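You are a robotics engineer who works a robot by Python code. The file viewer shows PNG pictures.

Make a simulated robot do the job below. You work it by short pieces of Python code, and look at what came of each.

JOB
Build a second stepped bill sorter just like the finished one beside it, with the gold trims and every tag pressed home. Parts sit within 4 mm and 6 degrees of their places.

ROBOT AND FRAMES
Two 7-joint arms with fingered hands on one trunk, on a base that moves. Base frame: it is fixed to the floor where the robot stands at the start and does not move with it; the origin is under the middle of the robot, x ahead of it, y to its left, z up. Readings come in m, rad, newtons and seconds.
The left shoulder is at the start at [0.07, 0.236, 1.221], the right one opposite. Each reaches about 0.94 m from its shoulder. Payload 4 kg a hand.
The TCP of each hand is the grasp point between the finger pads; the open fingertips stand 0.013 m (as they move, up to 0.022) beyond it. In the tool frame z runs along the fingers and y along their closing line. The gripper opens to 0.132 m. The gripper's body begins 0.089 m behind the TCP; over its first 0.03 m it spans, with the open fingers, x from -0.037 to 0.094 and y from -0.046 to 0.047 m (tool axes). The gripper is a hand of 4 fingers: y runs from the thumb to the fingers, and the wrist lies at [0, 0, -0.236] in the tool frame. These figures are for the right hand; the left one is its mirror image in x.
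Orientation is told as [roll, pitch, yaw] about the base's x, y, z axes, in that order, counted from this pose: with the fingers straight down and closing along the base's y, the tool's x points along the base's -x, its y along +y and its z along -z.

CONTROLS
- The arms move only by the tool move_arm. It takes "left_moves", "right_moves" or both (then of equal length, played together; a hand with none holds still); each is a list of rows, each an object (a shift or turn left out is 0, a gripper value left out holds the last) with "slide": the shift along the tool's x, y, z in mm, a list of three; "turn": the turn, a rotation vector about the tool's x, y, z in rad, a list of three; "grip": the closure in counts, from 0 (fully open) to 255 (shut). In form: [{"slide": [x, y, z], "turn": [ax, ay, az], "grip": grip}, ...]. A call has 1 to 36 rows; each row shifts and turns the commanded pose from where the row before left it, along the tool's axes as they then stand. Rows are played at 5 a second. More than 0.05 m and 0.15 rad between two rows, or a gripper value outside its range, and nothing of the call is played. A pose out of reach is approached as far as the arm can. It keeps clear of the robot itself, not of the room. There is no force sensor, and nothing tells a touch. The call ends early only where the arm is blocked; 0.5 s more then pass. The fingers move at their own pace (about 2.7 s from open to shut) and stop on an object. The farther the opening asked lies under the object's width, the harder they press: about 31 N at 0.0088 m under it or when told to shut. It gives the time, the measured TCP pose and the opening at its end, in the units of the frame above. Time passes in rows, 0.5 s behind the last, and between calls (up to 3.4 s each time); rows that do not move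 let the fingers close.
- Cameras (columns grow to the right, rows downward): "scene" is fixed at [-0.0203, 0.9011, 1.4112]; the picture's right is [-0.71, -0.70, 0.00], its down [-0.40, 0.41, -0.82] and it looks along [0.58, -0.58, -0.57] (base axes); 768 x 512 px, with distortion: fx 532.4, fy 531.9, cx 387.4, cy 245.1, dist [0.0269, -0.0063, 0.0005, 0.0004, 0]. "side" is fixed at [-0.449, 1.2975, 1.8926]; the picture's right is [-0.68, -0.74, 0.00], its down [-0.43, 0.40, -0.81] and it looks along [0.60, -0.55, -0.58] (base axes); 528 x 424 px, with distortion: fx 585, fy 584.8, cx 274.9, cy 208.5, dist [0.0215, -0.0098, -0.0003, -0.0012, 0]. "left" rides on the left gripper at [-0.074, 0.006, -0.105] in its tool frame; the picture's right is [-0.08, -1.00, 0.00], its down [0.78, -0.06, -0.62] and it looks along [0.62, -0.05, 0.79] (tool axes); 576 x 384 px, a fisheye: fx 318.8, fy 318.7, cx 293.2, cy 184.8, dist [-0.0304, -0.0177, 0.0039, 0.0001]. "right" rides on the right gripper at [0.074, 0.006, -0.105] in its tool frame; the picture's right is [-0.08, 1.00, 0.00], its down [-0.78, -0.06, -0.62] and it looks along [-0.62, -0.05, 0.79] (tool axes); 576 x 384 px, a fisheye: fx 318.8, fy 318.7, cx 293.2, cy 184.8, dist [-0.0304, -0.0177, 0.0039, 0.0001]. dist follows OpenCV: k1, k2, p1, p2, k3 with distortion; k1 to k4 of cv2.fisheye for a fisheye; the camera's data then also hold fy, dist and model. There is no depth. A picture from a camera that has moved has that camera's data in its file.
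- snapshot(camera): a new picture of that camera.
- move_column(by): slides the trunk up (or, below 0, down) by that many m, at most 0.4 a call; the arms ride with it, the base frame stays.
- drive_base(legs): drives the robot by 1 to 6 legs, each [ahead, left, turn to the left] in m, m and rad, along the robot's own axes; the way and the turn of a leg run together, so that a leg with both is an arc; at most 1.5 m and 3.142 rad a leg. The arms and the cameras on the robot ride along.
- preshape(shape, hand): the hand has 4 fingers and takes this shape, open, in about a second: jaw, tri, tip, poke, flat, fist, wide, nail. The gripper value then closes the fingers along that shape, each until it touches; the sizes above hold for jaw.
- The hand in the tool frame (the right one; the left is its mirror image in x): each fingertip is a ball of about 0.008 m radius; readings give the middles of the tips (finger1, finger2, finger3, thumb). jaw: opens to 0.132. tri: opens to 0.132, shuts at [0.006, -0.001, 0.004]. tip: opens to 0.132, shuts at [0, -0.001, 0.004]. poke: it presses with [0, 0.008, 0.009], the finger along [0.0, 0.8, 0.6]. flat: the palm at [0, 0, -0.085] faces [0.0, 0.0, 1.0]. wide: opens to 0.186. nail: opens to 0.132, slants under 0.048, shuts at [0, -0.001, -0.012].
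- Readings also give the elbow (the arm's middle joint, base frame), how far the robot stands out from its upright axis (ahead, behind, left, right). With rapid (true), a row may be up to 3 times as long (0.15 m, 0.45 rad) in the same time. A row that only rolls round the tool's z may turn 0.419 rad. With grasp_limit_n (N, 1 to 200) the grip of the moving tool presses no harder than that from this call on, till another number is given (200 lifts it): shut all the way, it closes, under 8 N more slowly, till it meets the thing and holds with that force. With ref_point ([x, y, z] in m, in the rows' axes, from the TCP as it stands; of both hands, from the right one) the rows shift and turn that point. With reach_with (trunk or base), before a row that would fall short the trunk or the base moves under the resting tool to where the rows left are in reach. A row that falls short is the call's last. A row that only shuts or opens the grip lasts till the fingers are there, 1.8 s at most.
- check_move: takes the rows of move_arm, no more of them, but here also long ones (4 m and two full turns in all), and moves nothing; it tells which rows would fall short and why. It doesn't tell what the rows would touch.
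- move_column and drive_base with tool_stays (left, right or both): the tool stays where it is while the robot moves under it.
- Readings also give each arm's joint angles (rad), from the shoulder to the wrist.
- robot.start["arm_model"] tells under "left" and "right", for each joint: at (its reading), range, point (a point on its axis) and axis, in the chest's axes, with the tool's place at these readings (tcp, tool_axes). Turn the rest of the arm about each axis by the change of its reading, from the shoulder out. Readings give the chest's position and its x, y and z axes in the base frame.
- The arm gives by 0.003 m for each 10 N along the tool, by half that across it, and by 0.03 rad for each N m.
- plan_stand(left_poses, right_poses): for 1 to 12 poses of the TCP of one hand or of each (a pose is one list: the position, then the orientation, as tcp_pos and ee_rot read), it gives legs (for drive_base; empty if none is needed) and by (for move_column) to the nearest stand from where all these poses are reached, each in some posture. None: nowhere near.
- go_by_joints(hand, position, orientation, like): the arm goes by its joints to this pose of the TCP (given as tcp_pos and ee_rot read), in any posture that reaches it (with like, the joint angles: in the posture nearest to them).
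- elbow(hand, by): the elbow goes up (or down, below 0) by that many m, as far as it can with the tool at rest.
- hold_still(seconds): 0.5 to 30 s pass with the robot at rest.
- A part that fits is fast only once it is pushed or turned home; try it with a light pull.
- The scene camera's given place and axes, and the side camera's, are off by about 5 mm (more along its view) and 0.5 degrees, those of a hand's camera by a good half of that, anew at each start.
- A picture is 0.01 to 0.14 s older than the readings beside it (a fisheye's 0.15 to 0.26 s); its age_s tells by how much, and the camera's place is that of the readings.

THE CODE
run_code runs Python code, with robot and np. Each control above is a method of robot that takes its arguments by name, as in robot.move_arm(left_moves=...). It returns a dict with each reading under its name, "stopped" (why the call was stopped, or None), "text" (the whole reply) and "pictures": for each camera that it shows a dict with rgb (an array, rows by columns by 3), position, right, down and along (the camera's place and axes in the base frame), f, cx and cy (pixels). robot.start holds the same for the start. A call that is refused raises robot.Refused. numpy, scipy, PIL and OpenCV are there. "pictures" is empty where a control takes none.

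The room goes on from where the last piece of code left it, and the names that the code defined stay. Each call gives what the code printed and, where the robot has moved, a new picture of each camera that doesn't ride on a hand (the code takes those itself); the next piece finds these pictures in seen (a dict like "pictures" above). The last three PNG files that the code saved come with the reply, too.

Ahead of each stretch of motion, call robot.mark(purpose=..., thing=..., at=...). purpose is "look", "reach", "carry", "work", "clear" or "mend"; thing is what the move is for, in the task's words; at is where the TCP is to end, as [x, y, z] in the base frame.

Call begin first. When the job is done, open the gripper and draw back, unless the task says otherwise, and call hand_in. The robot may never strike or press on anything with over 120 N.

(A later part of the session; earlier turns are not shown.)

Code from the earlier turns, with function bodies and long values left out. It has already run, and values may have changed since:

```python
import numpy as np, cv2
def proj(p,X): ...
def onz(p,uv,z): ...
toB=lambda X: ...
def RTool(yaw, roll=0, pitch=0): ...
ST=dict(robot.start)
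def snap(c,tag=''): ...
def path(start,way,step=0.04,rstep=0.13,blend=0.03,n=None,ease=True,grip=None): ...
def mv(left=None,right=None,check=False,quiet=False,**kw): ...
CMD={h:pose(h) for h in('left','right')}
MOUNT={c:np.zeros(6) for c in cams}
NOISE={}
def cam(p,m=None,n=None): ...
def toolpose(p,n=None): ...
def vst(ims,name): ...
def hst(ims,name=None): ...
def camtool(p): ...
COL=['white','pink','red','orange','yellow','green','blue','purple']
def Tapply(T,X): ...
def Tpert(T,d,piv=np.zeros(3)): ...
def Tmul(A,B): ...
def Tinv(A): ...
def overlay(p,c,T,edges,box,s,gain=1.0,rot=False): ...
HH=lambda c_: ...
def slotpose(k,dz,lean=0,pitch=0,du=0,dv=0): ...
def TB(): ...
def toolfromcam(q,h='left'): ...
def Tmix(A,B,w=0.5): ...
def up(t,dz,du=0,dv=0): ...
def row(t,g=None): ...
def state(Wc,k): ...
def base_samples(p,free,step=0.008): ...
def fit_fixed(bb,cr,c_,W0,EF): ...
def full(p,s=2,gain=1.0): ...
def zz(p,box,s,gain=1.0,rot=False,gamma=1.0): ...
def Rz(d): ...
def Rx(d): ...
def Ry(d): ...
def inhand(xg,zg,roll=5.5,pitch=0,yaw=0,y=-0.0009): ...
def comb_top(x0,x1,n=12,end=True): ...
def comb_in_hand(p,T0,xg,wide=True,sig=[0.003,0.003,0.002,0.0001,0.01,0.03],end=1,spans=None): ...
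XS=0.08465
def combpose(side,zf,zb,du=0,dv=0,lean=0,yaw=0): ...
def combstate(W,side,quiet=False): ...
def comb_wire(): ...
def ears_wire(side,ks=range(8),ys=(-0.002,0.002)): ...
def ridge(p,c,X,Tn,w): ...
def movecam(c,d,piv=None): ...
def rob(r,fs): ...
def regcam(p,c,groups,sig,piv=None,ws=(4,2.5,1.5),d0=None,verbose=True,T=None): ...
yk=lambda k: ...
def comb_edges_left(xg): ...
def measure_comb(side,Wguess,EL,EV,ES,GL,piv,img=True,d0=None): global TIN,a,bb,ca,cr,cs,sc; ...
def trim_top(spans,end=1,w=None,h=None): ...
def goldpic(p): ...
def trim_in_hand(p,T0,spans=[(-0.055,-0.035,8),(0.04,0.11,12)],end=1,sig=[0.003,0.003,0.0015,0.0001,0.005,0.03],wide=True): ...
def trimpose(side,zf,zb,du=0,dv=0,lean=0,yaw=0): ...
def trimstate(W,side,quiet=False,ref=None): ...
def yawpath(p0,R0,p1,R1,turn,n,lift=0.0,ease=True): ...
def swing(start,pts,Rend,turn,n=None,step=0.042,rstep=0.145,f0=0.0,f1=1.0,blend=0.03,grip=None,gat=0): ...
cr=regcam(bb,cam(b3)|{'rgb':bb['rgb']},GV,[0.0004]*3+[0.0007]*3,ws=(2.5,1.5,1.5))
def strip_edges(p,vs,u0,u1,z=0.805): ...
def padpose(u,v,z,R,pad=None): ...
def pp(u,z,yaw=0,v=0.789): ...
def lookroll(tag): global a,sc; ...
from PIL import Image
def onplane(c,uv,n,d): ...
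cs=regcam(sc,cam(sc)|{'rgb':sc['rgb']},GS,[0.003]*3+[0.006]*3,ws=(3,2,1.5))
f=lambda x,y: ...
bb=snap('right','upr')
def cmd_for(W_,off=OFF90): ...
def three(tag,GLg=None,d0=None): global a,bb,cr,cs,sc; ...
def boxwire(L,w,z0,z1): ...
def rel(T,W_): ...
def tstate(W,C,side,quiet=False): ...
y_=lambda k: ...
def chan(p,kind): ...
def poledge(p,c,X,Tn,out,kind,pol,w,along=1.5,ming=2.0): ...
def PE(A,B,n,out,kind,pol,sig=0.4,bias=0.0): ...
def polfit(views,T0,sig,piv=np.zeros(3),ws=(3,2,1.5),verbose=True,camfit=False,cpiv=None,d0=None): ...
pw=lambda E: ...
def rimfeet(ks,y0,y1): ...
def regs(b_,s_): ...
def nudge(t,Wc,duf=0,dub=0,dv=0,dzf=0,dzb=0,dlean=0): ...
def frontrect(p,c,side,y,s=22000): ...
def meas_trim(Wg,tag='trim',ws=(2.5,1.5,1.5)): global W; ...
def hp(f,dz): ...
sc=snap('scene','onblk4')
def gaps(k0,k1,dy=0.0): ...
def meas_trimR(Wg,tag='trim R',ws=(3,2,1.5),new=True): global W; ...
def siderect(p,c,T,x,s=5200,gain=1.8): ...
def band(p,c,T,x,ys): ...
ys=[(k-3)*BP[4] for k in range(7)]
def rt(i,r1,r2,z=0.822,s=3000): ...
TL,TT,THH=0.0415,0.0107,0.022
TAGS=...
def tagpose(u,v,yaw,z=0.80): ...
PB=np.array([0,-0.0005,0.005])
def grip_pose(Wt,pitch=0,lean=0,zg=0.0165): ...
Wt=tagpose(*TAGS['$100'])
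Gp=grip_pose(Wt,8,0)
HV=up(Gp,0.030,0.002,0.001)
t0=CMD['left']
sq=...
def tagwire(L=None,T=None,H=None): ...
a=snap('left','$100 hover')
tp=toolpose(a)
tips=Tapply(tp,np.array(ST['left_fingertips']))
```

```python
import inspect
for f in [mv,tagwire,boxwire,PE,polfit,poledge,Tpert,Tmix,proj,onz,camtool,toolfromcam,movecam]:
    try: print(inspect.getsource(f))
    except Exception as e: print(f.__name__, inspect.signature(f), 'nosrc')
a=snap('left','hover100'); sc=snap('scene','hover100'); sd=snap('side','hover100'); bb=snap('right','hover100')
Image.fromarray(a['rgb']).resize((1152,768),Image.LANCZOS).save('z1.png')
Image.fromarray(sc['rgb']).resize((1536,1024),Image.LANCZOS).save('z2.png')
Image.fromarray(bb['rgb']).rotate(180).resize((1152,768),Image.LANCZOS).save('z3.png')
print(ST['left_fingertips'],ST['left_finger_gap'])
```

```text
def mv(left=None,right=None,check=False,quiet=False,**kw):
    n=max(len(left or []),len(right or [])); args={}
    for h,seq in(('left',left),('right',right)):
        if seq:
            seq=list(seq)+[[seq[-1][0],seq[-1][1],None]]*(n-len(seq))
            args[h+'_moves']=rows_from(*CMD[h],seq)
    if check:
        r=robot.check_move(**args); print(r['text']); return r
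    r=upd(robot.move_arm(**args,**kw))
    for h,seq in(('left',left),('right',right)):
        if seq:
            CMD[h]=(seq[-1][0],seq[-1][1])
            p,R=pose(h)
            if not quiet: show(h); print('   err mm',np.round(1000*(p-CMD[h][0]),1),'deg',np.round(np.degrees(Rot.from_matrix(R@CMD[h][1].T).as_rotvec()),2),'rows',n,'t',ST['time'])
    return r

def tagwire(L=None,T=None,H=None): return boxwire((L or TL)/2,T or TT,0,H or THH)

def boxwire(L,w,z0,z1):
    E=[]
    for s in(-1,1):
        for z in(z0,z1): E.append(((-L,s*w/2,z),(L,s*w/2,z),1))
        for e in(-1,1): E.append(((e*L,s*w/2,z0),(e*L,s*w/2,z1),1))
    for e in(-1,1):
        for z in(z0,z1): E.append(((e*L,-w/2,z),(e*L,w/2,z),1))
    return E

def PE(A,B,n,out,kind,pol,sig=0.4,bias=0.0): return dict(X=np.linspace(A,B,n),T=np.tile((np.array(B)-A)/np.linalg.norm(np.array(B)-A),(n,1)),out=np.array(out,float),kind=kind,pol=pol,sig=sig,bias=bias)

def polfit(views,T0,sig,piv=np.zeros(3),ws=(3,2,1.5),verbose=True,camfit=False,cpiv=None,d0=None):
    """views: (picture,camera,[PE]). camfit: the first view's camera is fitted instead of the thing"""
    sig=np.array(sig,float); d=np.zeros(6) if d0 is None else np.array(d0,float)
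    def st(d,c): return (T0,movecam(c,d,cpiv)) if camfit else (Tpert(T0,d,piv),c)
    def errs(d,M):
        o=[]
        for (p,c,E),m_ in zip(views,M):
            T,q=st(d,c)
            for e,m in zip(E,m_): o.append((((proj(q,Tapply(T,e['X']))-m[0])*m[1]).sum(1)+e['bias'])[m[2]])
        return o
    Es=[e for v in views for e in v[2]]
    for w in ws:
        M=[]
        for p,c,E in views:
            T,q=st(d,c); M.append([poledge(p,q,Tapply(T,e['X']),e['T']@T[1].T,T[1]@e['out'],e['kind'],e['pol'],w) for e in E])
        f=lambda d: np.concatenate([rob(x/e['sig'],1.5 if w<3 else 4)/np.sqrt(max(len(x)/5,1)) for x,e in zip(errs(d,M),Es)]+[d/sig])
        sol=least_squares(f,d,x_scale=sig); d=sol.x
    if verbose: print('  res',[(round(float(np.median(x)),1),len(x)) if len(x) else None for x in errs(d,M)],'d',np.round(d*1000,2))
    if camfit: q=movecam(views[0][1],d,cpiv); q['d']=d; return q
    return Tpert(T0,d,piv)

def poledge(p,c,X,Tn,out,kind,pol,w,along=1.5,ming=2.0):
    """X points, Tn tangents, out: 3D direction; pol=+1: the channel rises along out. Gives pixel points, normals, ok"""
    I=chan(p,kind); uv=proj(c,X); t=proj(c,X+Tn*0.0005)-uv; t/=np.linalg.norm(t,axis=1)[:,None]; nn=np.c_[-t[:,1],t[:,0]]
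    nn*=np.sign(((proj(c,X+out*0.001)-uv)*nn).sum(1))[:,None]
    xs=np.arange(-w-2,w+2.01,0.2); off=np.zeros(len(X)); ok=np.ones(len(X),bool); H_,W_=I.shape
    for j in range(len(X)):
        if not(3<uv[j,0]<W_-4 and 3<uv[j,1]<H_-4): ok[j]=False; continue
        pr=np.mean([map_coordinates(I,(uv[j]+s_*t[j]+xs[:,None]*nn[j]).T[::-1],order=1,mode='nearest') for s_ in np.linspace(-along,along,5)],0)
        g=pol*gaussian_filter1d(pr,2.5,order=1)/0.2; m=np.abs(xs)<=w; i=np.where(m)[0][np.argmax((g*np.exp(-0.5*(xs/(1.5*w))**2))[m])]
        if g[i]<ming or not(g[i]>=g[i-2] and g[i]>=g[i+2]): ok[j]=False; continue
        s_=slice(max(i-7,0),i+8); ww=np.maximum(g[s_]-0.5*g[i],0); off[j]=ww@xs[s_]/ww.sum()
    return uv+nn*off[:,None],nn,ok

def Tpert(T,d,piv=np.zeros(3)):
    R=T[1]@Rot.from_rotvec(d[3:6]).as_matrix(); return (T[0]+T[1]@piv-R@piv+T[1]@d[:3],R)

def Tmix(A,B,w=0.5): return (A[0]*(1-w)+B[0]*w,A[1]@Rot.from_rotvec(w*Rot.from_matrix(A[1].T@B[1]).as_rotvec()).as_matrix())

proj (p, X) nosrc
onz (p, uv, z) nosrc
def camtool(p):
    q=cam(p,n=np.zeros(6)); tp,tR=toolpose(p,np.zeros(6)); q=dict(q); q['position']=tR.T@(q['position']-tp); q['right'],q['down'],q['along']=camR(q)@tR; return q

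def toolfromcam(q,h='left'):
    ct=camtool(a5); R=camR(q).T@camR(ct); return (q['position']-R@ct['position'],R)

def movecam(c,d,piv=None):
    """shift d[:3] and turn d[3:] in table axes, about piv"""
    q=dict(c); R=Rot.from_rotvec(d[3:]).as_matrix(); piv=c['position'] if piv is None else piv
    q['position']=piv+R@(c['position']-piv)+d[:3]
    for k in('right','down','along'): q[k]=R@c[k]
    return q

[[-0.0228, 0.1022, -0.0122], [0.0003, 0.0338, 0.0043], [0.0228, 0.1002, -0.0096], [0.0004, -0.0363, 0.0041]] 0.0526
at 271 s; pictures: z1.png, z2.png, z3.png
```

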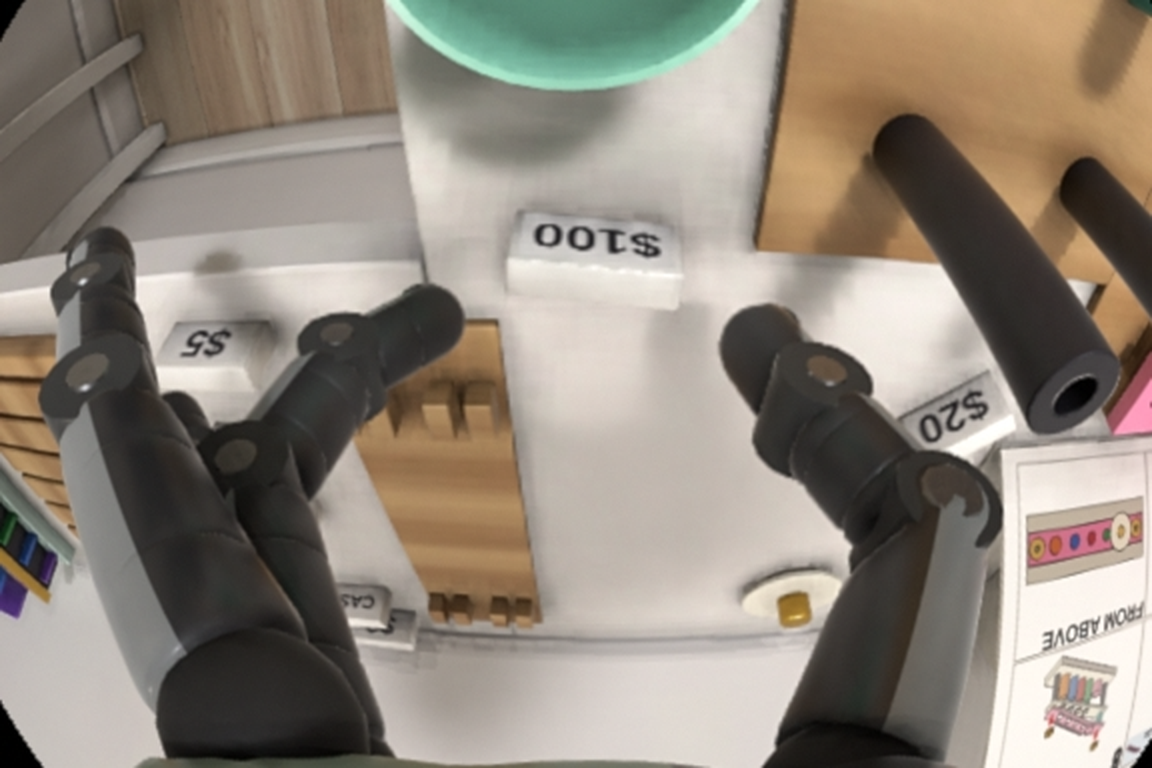

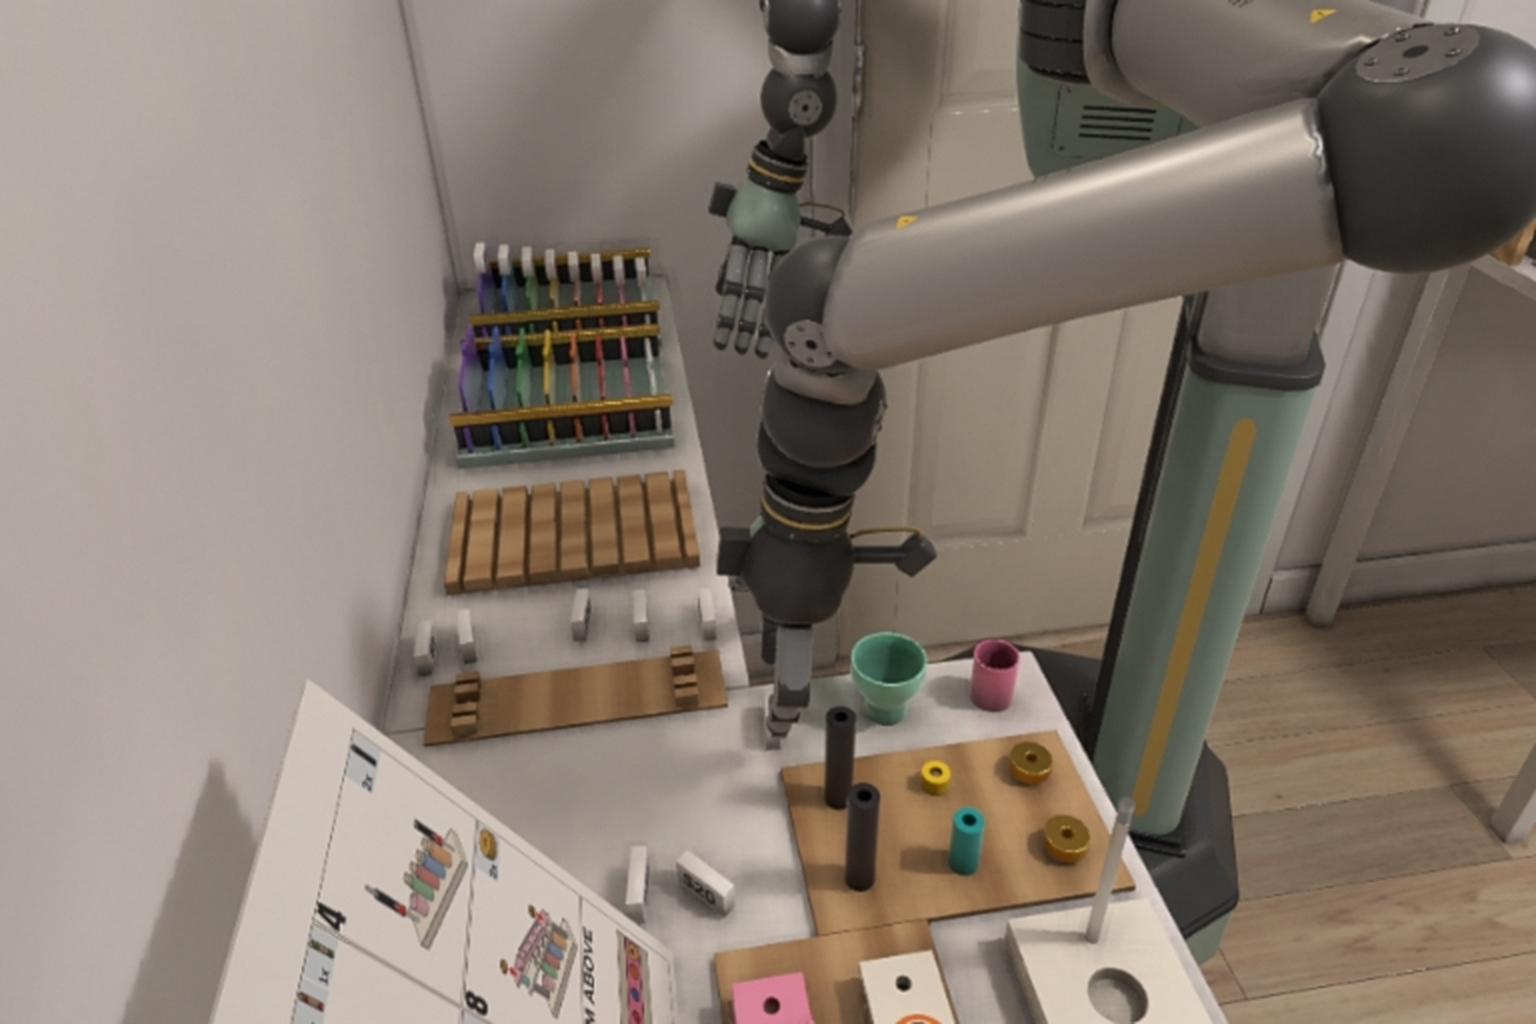

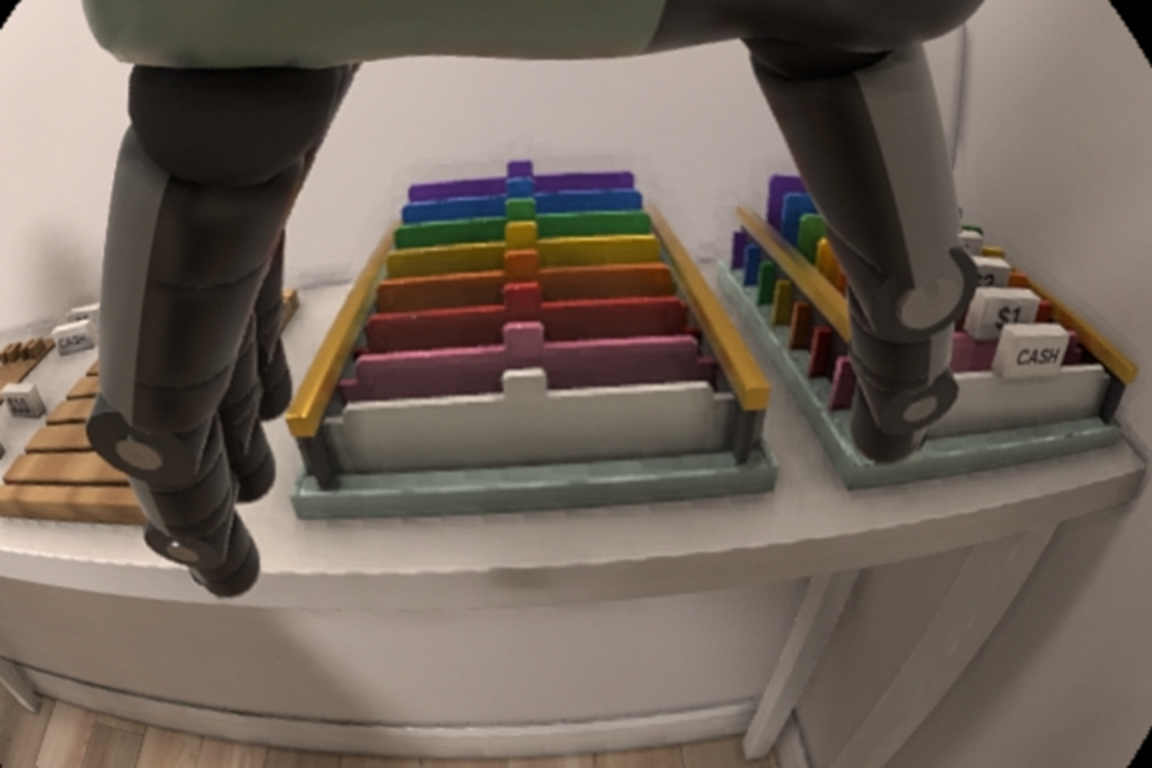

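```python
Wt=tagpose(0.021,0.6405,-5)
c=cam(a)
I1=overlay(a,c,Wt,tagwire(),(235,90,355,170),9)
I2=zz(a,(235,90,355,170),9)
vst([I1,I2],'z1.png')
print(toolpose(a)[0], toolpose(a)[1].round(3), MOUNT['left'], a['id'], a['id'] in NOISE)
```

```text
[0.0213 0.6359 0.8474] [[ 0.084  0.996  0.012]
 [ 0.988 -0.085  0.132]
 [ 0.133  0.001 -0.991]] [ 0.0004 -0.0012  0.0022 -0.001  -0.0052 -0.0037] 244 False
at 271 s; pictures: z1.png
```

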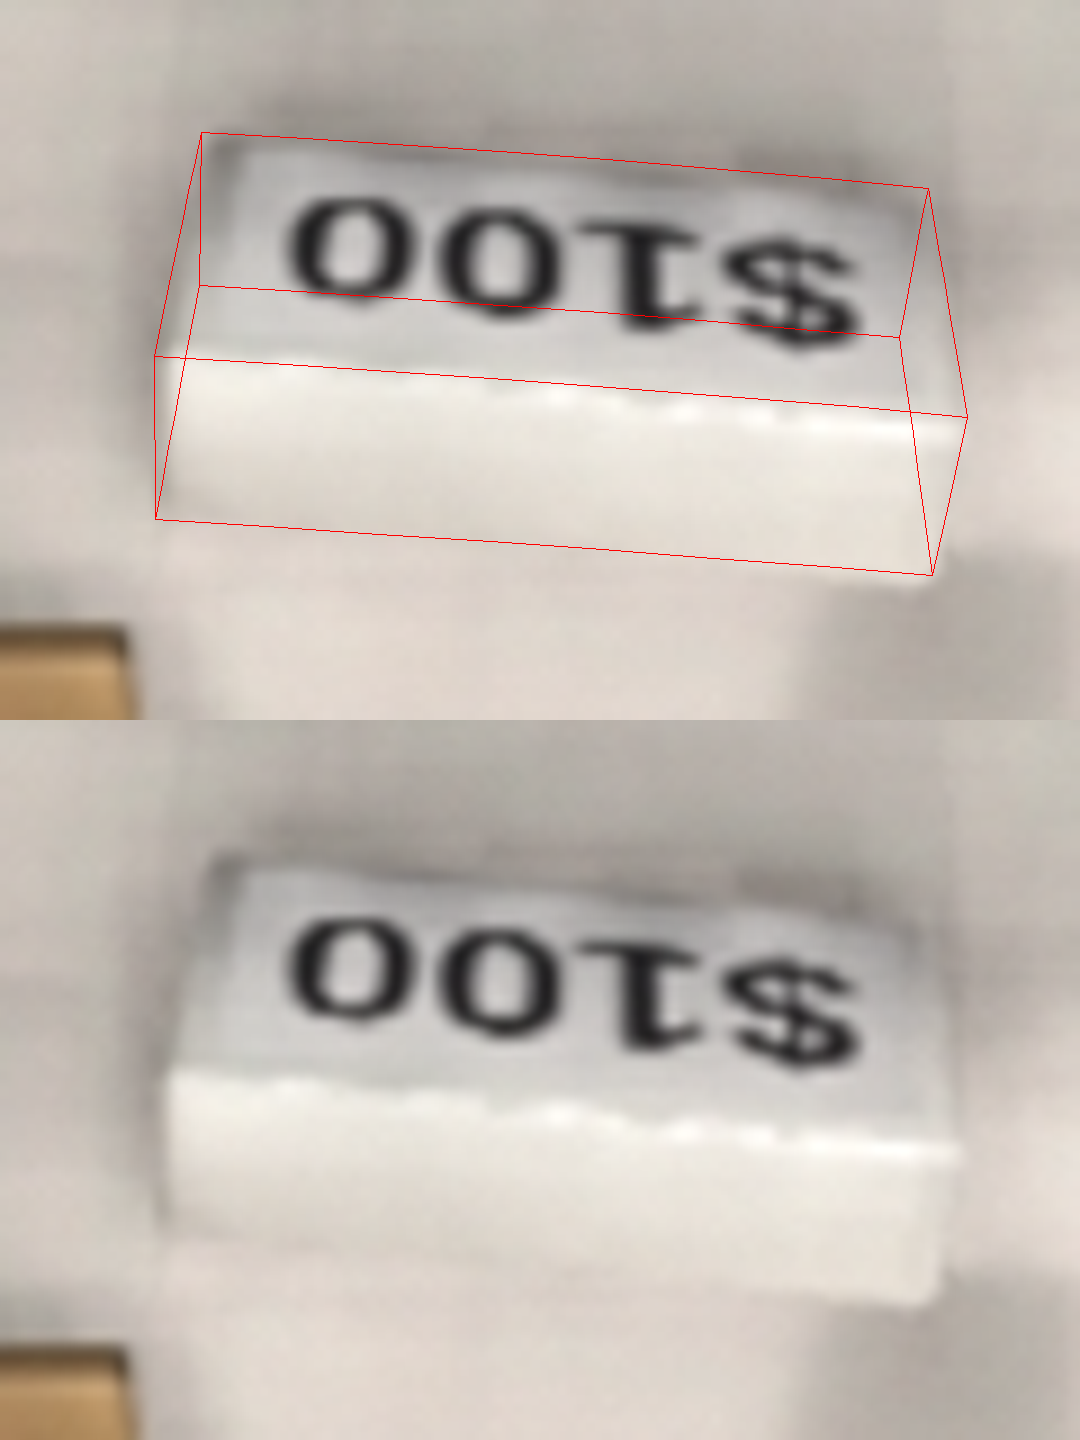

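```python
Wt=tagpose(0.021,0.641,-4.6); Gp=grip_pose(Wt,8,0)
GC=up(Gp,0.0015,0.0008,0.0015)
robot.mark(purpose='reach',thing='$100 tag',at=list(toB(Gp[0])))
mv(left=path(CMD['left'],[GC],n=3))
print(Gp[0])
```

```text
left T [0.022  0.6407 0.82  ] rpyT [  0.11   7.56 -94.32] gap 0.0526 q [1.531, 2.014, -2.068, 2.154, -0.974, -0.323, 0.4] elb [-0.13  0.39  1.26]
   err mm [-0.2 -1.1 -3. ] deg [-0.44 -0.08  0.27] rows 3 t 271.7
[0.0214 0.6403 0.8215]
at 272 s; pictures: scene, side
```

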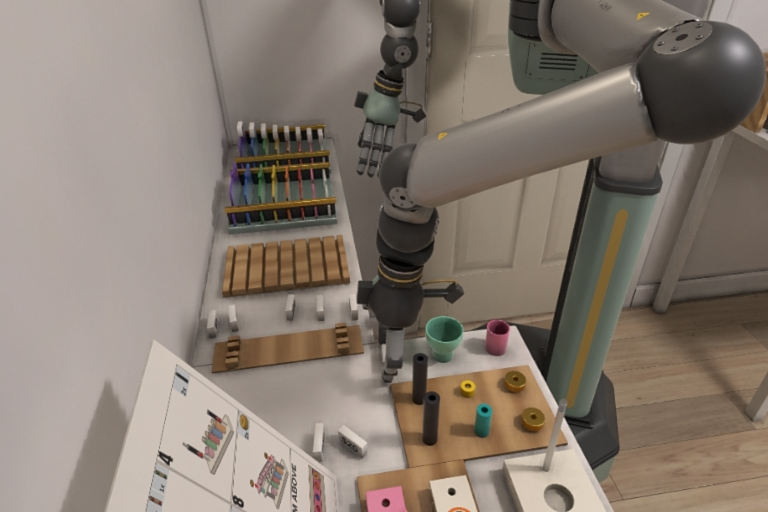

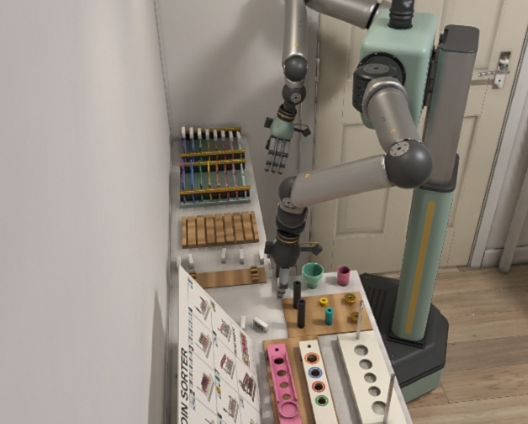

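```python
a=snap('left','at100'); c=cam(a); print(toolpose(a)[0])
I1=overlay(a,c,Wt,tagwire(),(200,110,400,220),6)
I2=zz(a,(200,110,400,220),6)
vst([I1,I2],'z1.png')
sc=snap('scene'); zz(sc,(350,320,430,400),10).save('z2.png')
```

```text
[0.0227 0.6394 0.8204]
at 272 s; pictures: z1.png, z2.png
```

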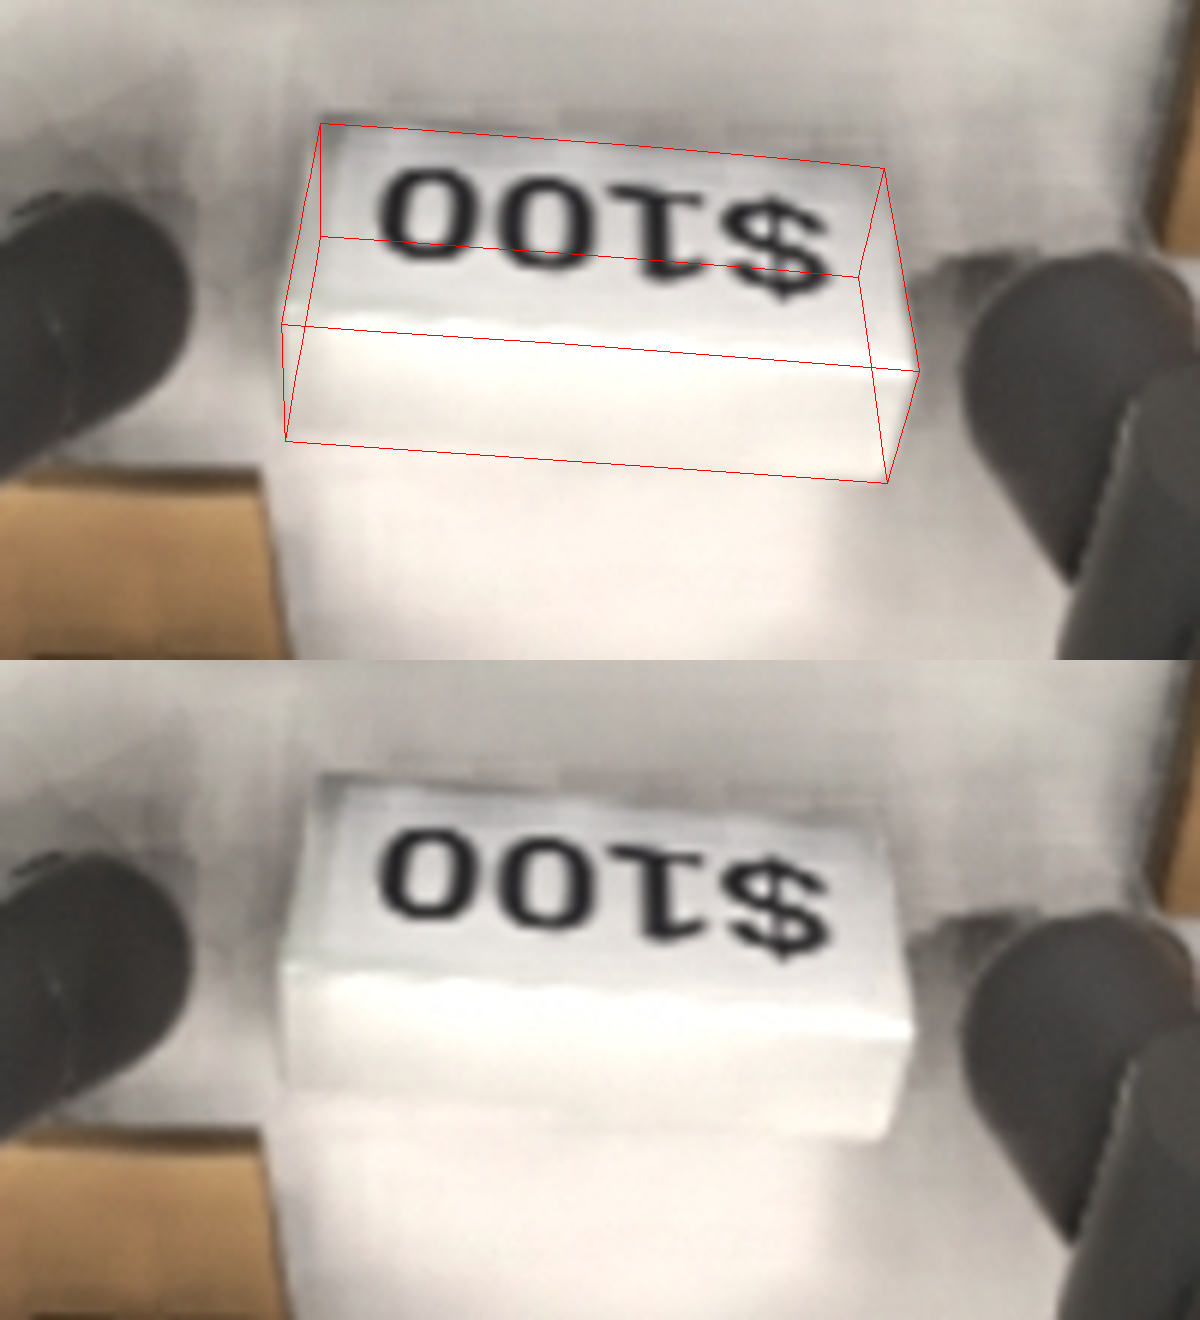

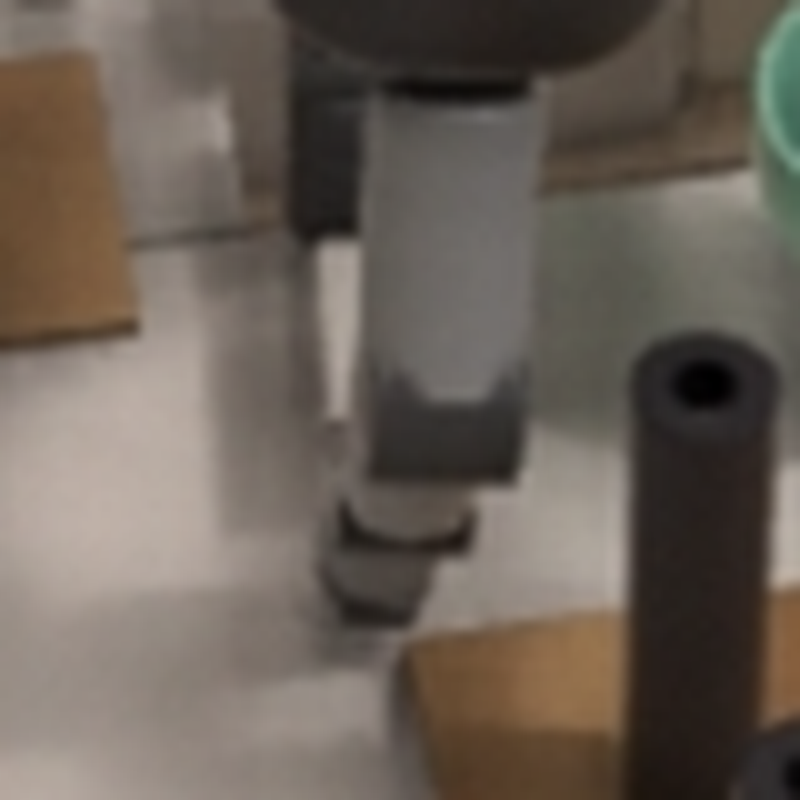

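```python
aG=a
mv(left=[row(CMD['left'],255)],grasp_limit_n=24)
print(ST['left_fingertips'])
```

```text
left T [0.022  0.6407 0.8196] rpyT [  0.11   7.56 -94.32] gap 0.0364 q [1.531, 2.014, -2.07, 2.152, -0.972, -0.323, 0.4] elb [-0.13  0.39  1.26]
   err mm [-0.2 -1.1 -3.4] deg [-0.44 -0.08  0.27] rows 1 t 273.2
[[-0.0231, 0.0932, -0.0044], [-0.0008, 0.0258, 0.0049], [0.0229, 0.0925, -0.0031], [0.0007, -0.0258, 0.0039]]
at 273 s; pictures: scene, side
```

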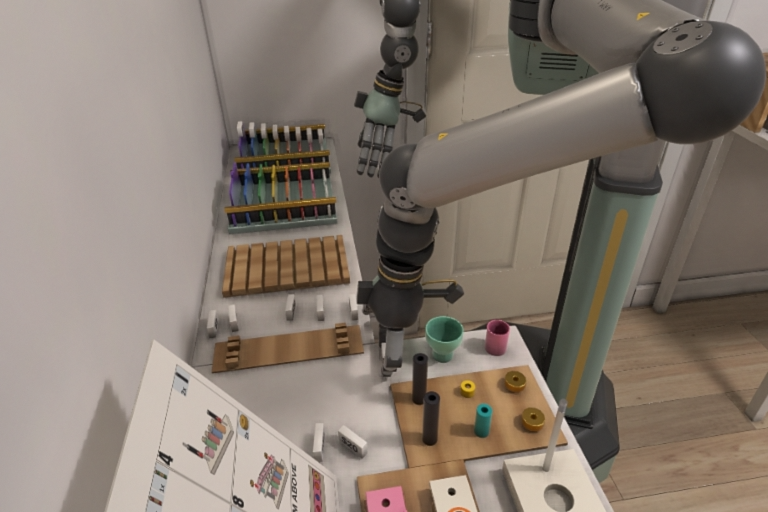

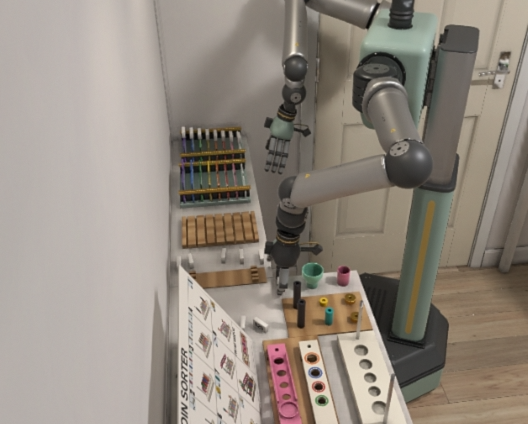

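```python
a=snap('left','grip100'); c=cam(a); print(toolpose(a)[0])
I1=overlay(a,c,Wt,tagwire(),(200,110,400,220),6)
I2=zz(a,(200,110,400,220),6)
vst([I1,I2],'z1.png')
```

```text
[0.0227 0.6394 0.8201]
at 273 s; pictures: z1.png
```

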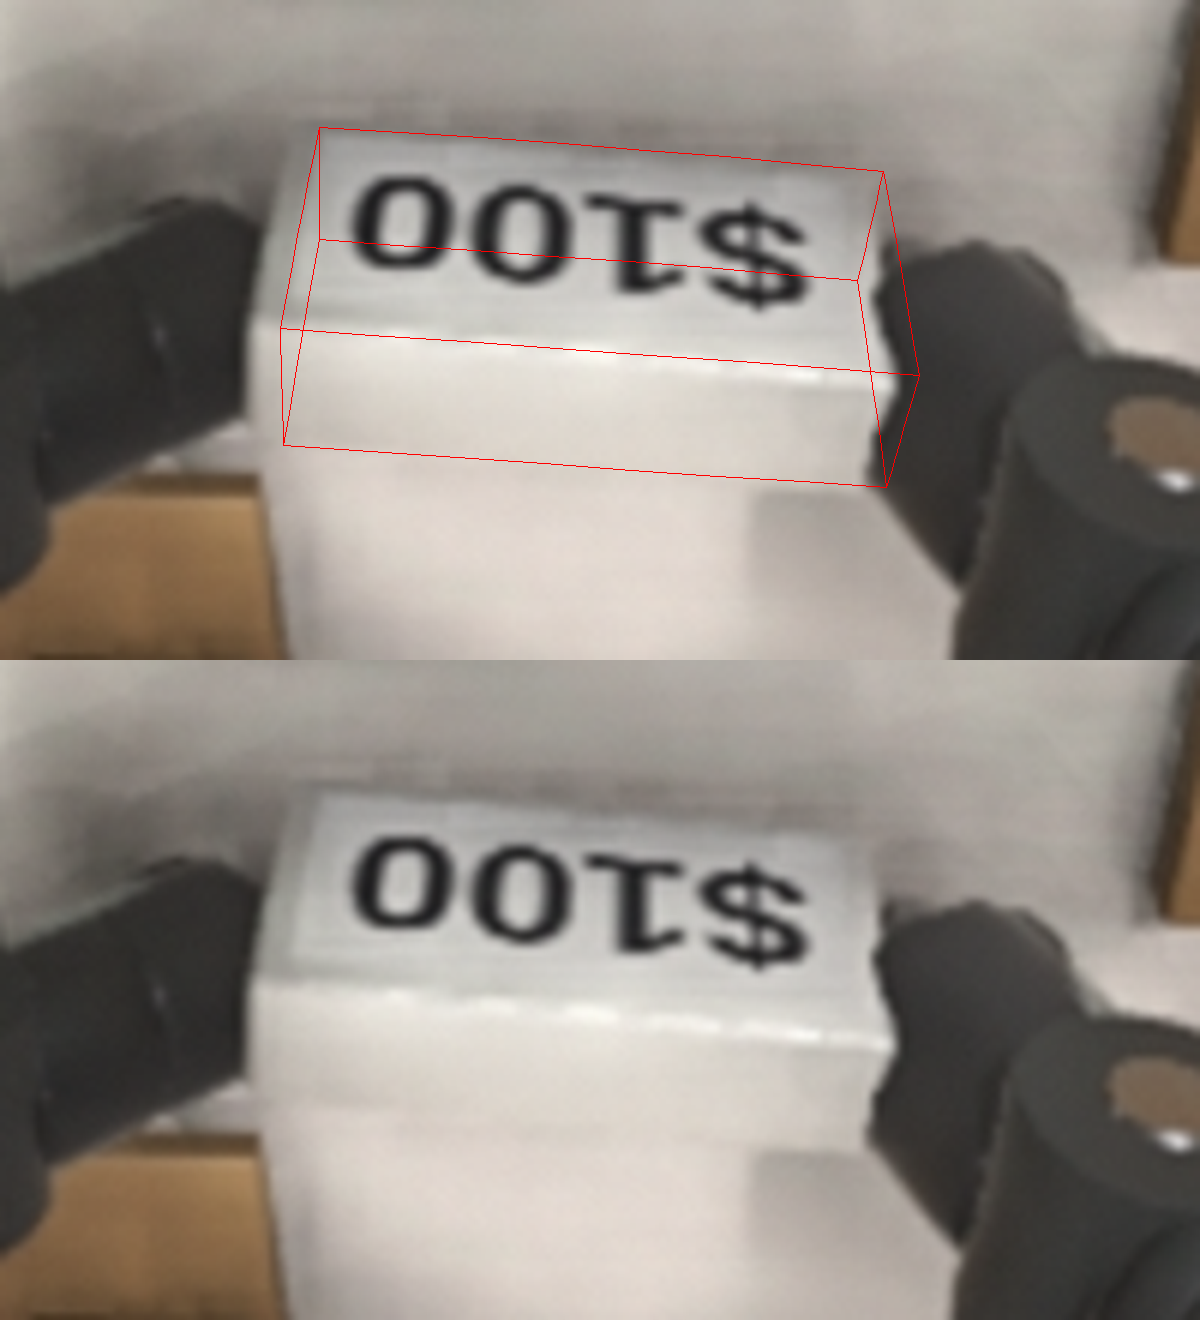

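```python
Wg=tagpose(0.0228,0.6412,-4.8)
Gt=Tmul(Tinv(toolpose(a)),Wg); aH=a
print(Gt[0])
DTOP=np.array([0.8464,0.8515,0.8565,0.8616,0.8667,0.8718,0.8768,0.8819]); TABH=0.0108
def seat(k,dz=0):
    p,R=slotpose(k,0); return (np.array([p[0],p[1],DTOP[k]+dz]),R)
def cmd_for(W,G,off):
    t=Tmul(W,Tinv(G)); return (t[0]-off,t[1])
OFFT=np.array([0.003,-0.001,0.0])
HT=cmd_for(seat(7,TABH+0.007),Gt,OFFT); print(HT)
s0=CMD['left']
seq=path(s0,[up(s0,0.055),(np.array([0.20,0.77,0.93]),Tmix(s0,HT,0.4)[1]),(np.array([0.46,0.868,0.948]),HT[1]),up(HT,0.016,-0.012),HT],step=0.044,blend=0.04)
print(len(seq)); mv(left=seq,check=True)
```

```text
[-0.0008 -0.0001  0.0201]
(array([0.5316, 0.8825, 0.9198]), array([[ 0.0013,  1.    ,  0.003 ],
       [ 0.9912, -0.0017,  0.132 ],
       [ 0.132 ,  0.0028, -0.9912]]))
16
every row is in reach
left fingertips at the last pose, as now bent (base frame): [[1.003, 0.345, 0.92], [0.962, 0.403, 0.913], [1.029, 0.383, 0.925], [0.919, 0.433, 0.915]]
at 273 s; pictures: scene, side
```

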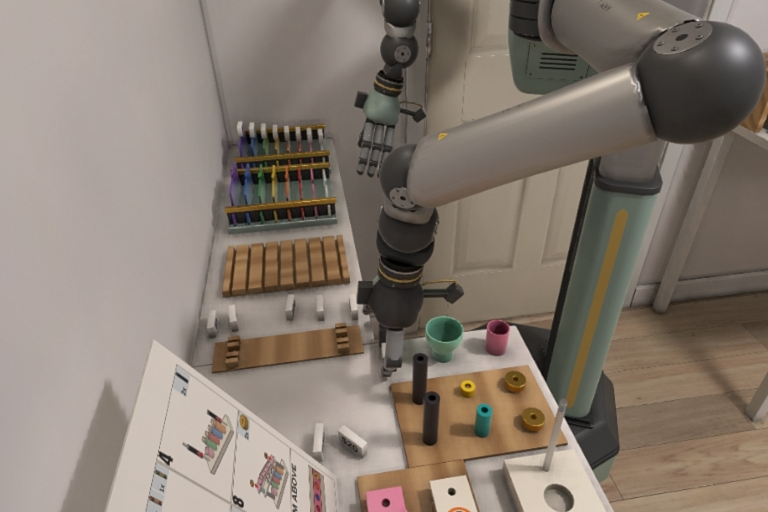

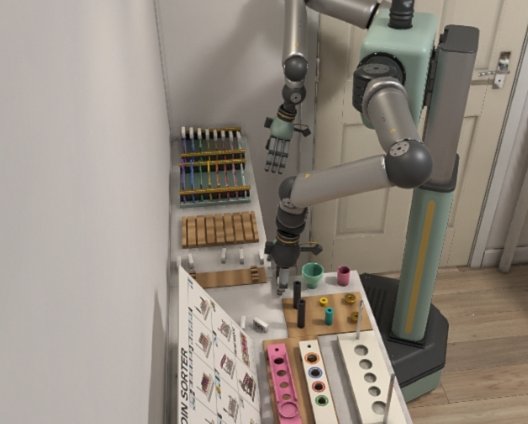

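```python
robot.mark(purpose='carry',thing='$100 tag',at=list(toB(HT[0])))
mv(left=seq)
```

```text
left T [0.5296 0.8838 0.9174] rpyT [  0.23   7.51 -90.19] gap 0.0364 q [1.682, 0.34, -1.955, 1.166, -1.246, 0.105, 1.286] elb [0.28 0.71 1.3 ]
   err mm [-2.   1.2 -2.4] deg [-0.08 -0.07 -0.12] rows 16 t 277.6
at 278 s; pictures: scene, side
```

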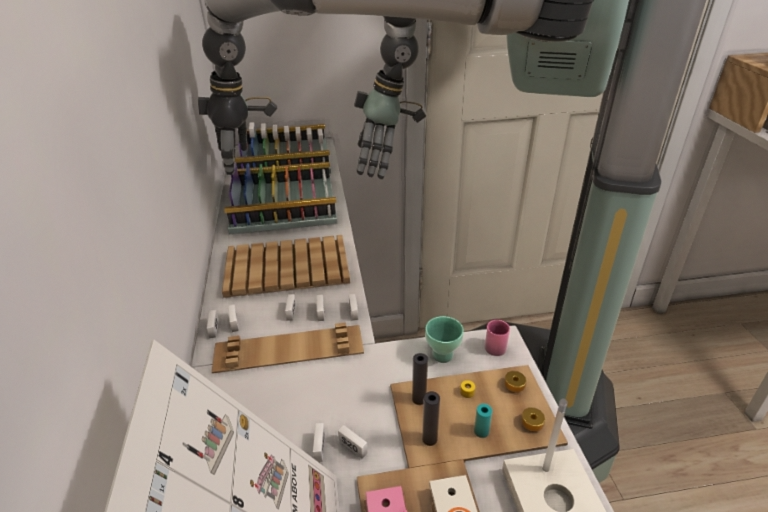

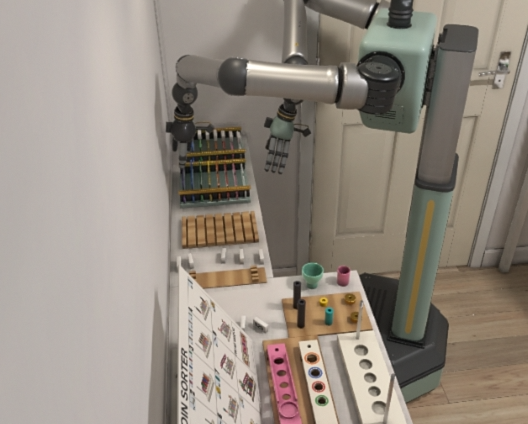

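```python
three('t100 hover')
c=cam(a); Wn=Tmul(toolpose(a),Gt); print(Wn[0],seat(7)[0])
def tabwire(k): return boxwire(0.00775,0.004,0,TABH)+[((-0.07,-0.002,0),(0.07,-0.002,0),1),((-0.07,0.002,0),(0.07,0.002,0),1)]
I1=overlay(a,c,[Wn,seat(7)],[tagwire(),tabwire(7)],(200,80,400,220),6,rot=True)
I2=zz(a,(200,80,400,220),6,rot=True)
vst([I1,I2],'z1.png')
uv=proj(cr,seat(7,0.015)[0][None])[0]; x,y=int(uv[0]),int(uv[1]); box=(x-45,y-30,x+45,y+30)
vst([overlay(bb,cr,[Wn,seat(7)],[tagwire(),tabwire(7)],box,12,rot=True),zz(bb,box,12,rot=True)],'z2.png')
Image.fromarray(a['rgb']).rotate(180).resize((1152,768),Image.LANCZOS).save('z3.png')
```

```text
viewer [ 0.11 -0.24  0.34  0.08  0.16 -0.27] scene [ 2.01  0.08  0.29  0.05 -0.04 -0.55]
[0.529  0.8843 0.8981] [0.5346 0.8834 0.8819]
at 278 s; pictures: z1.png, z2.png, z3.png
```

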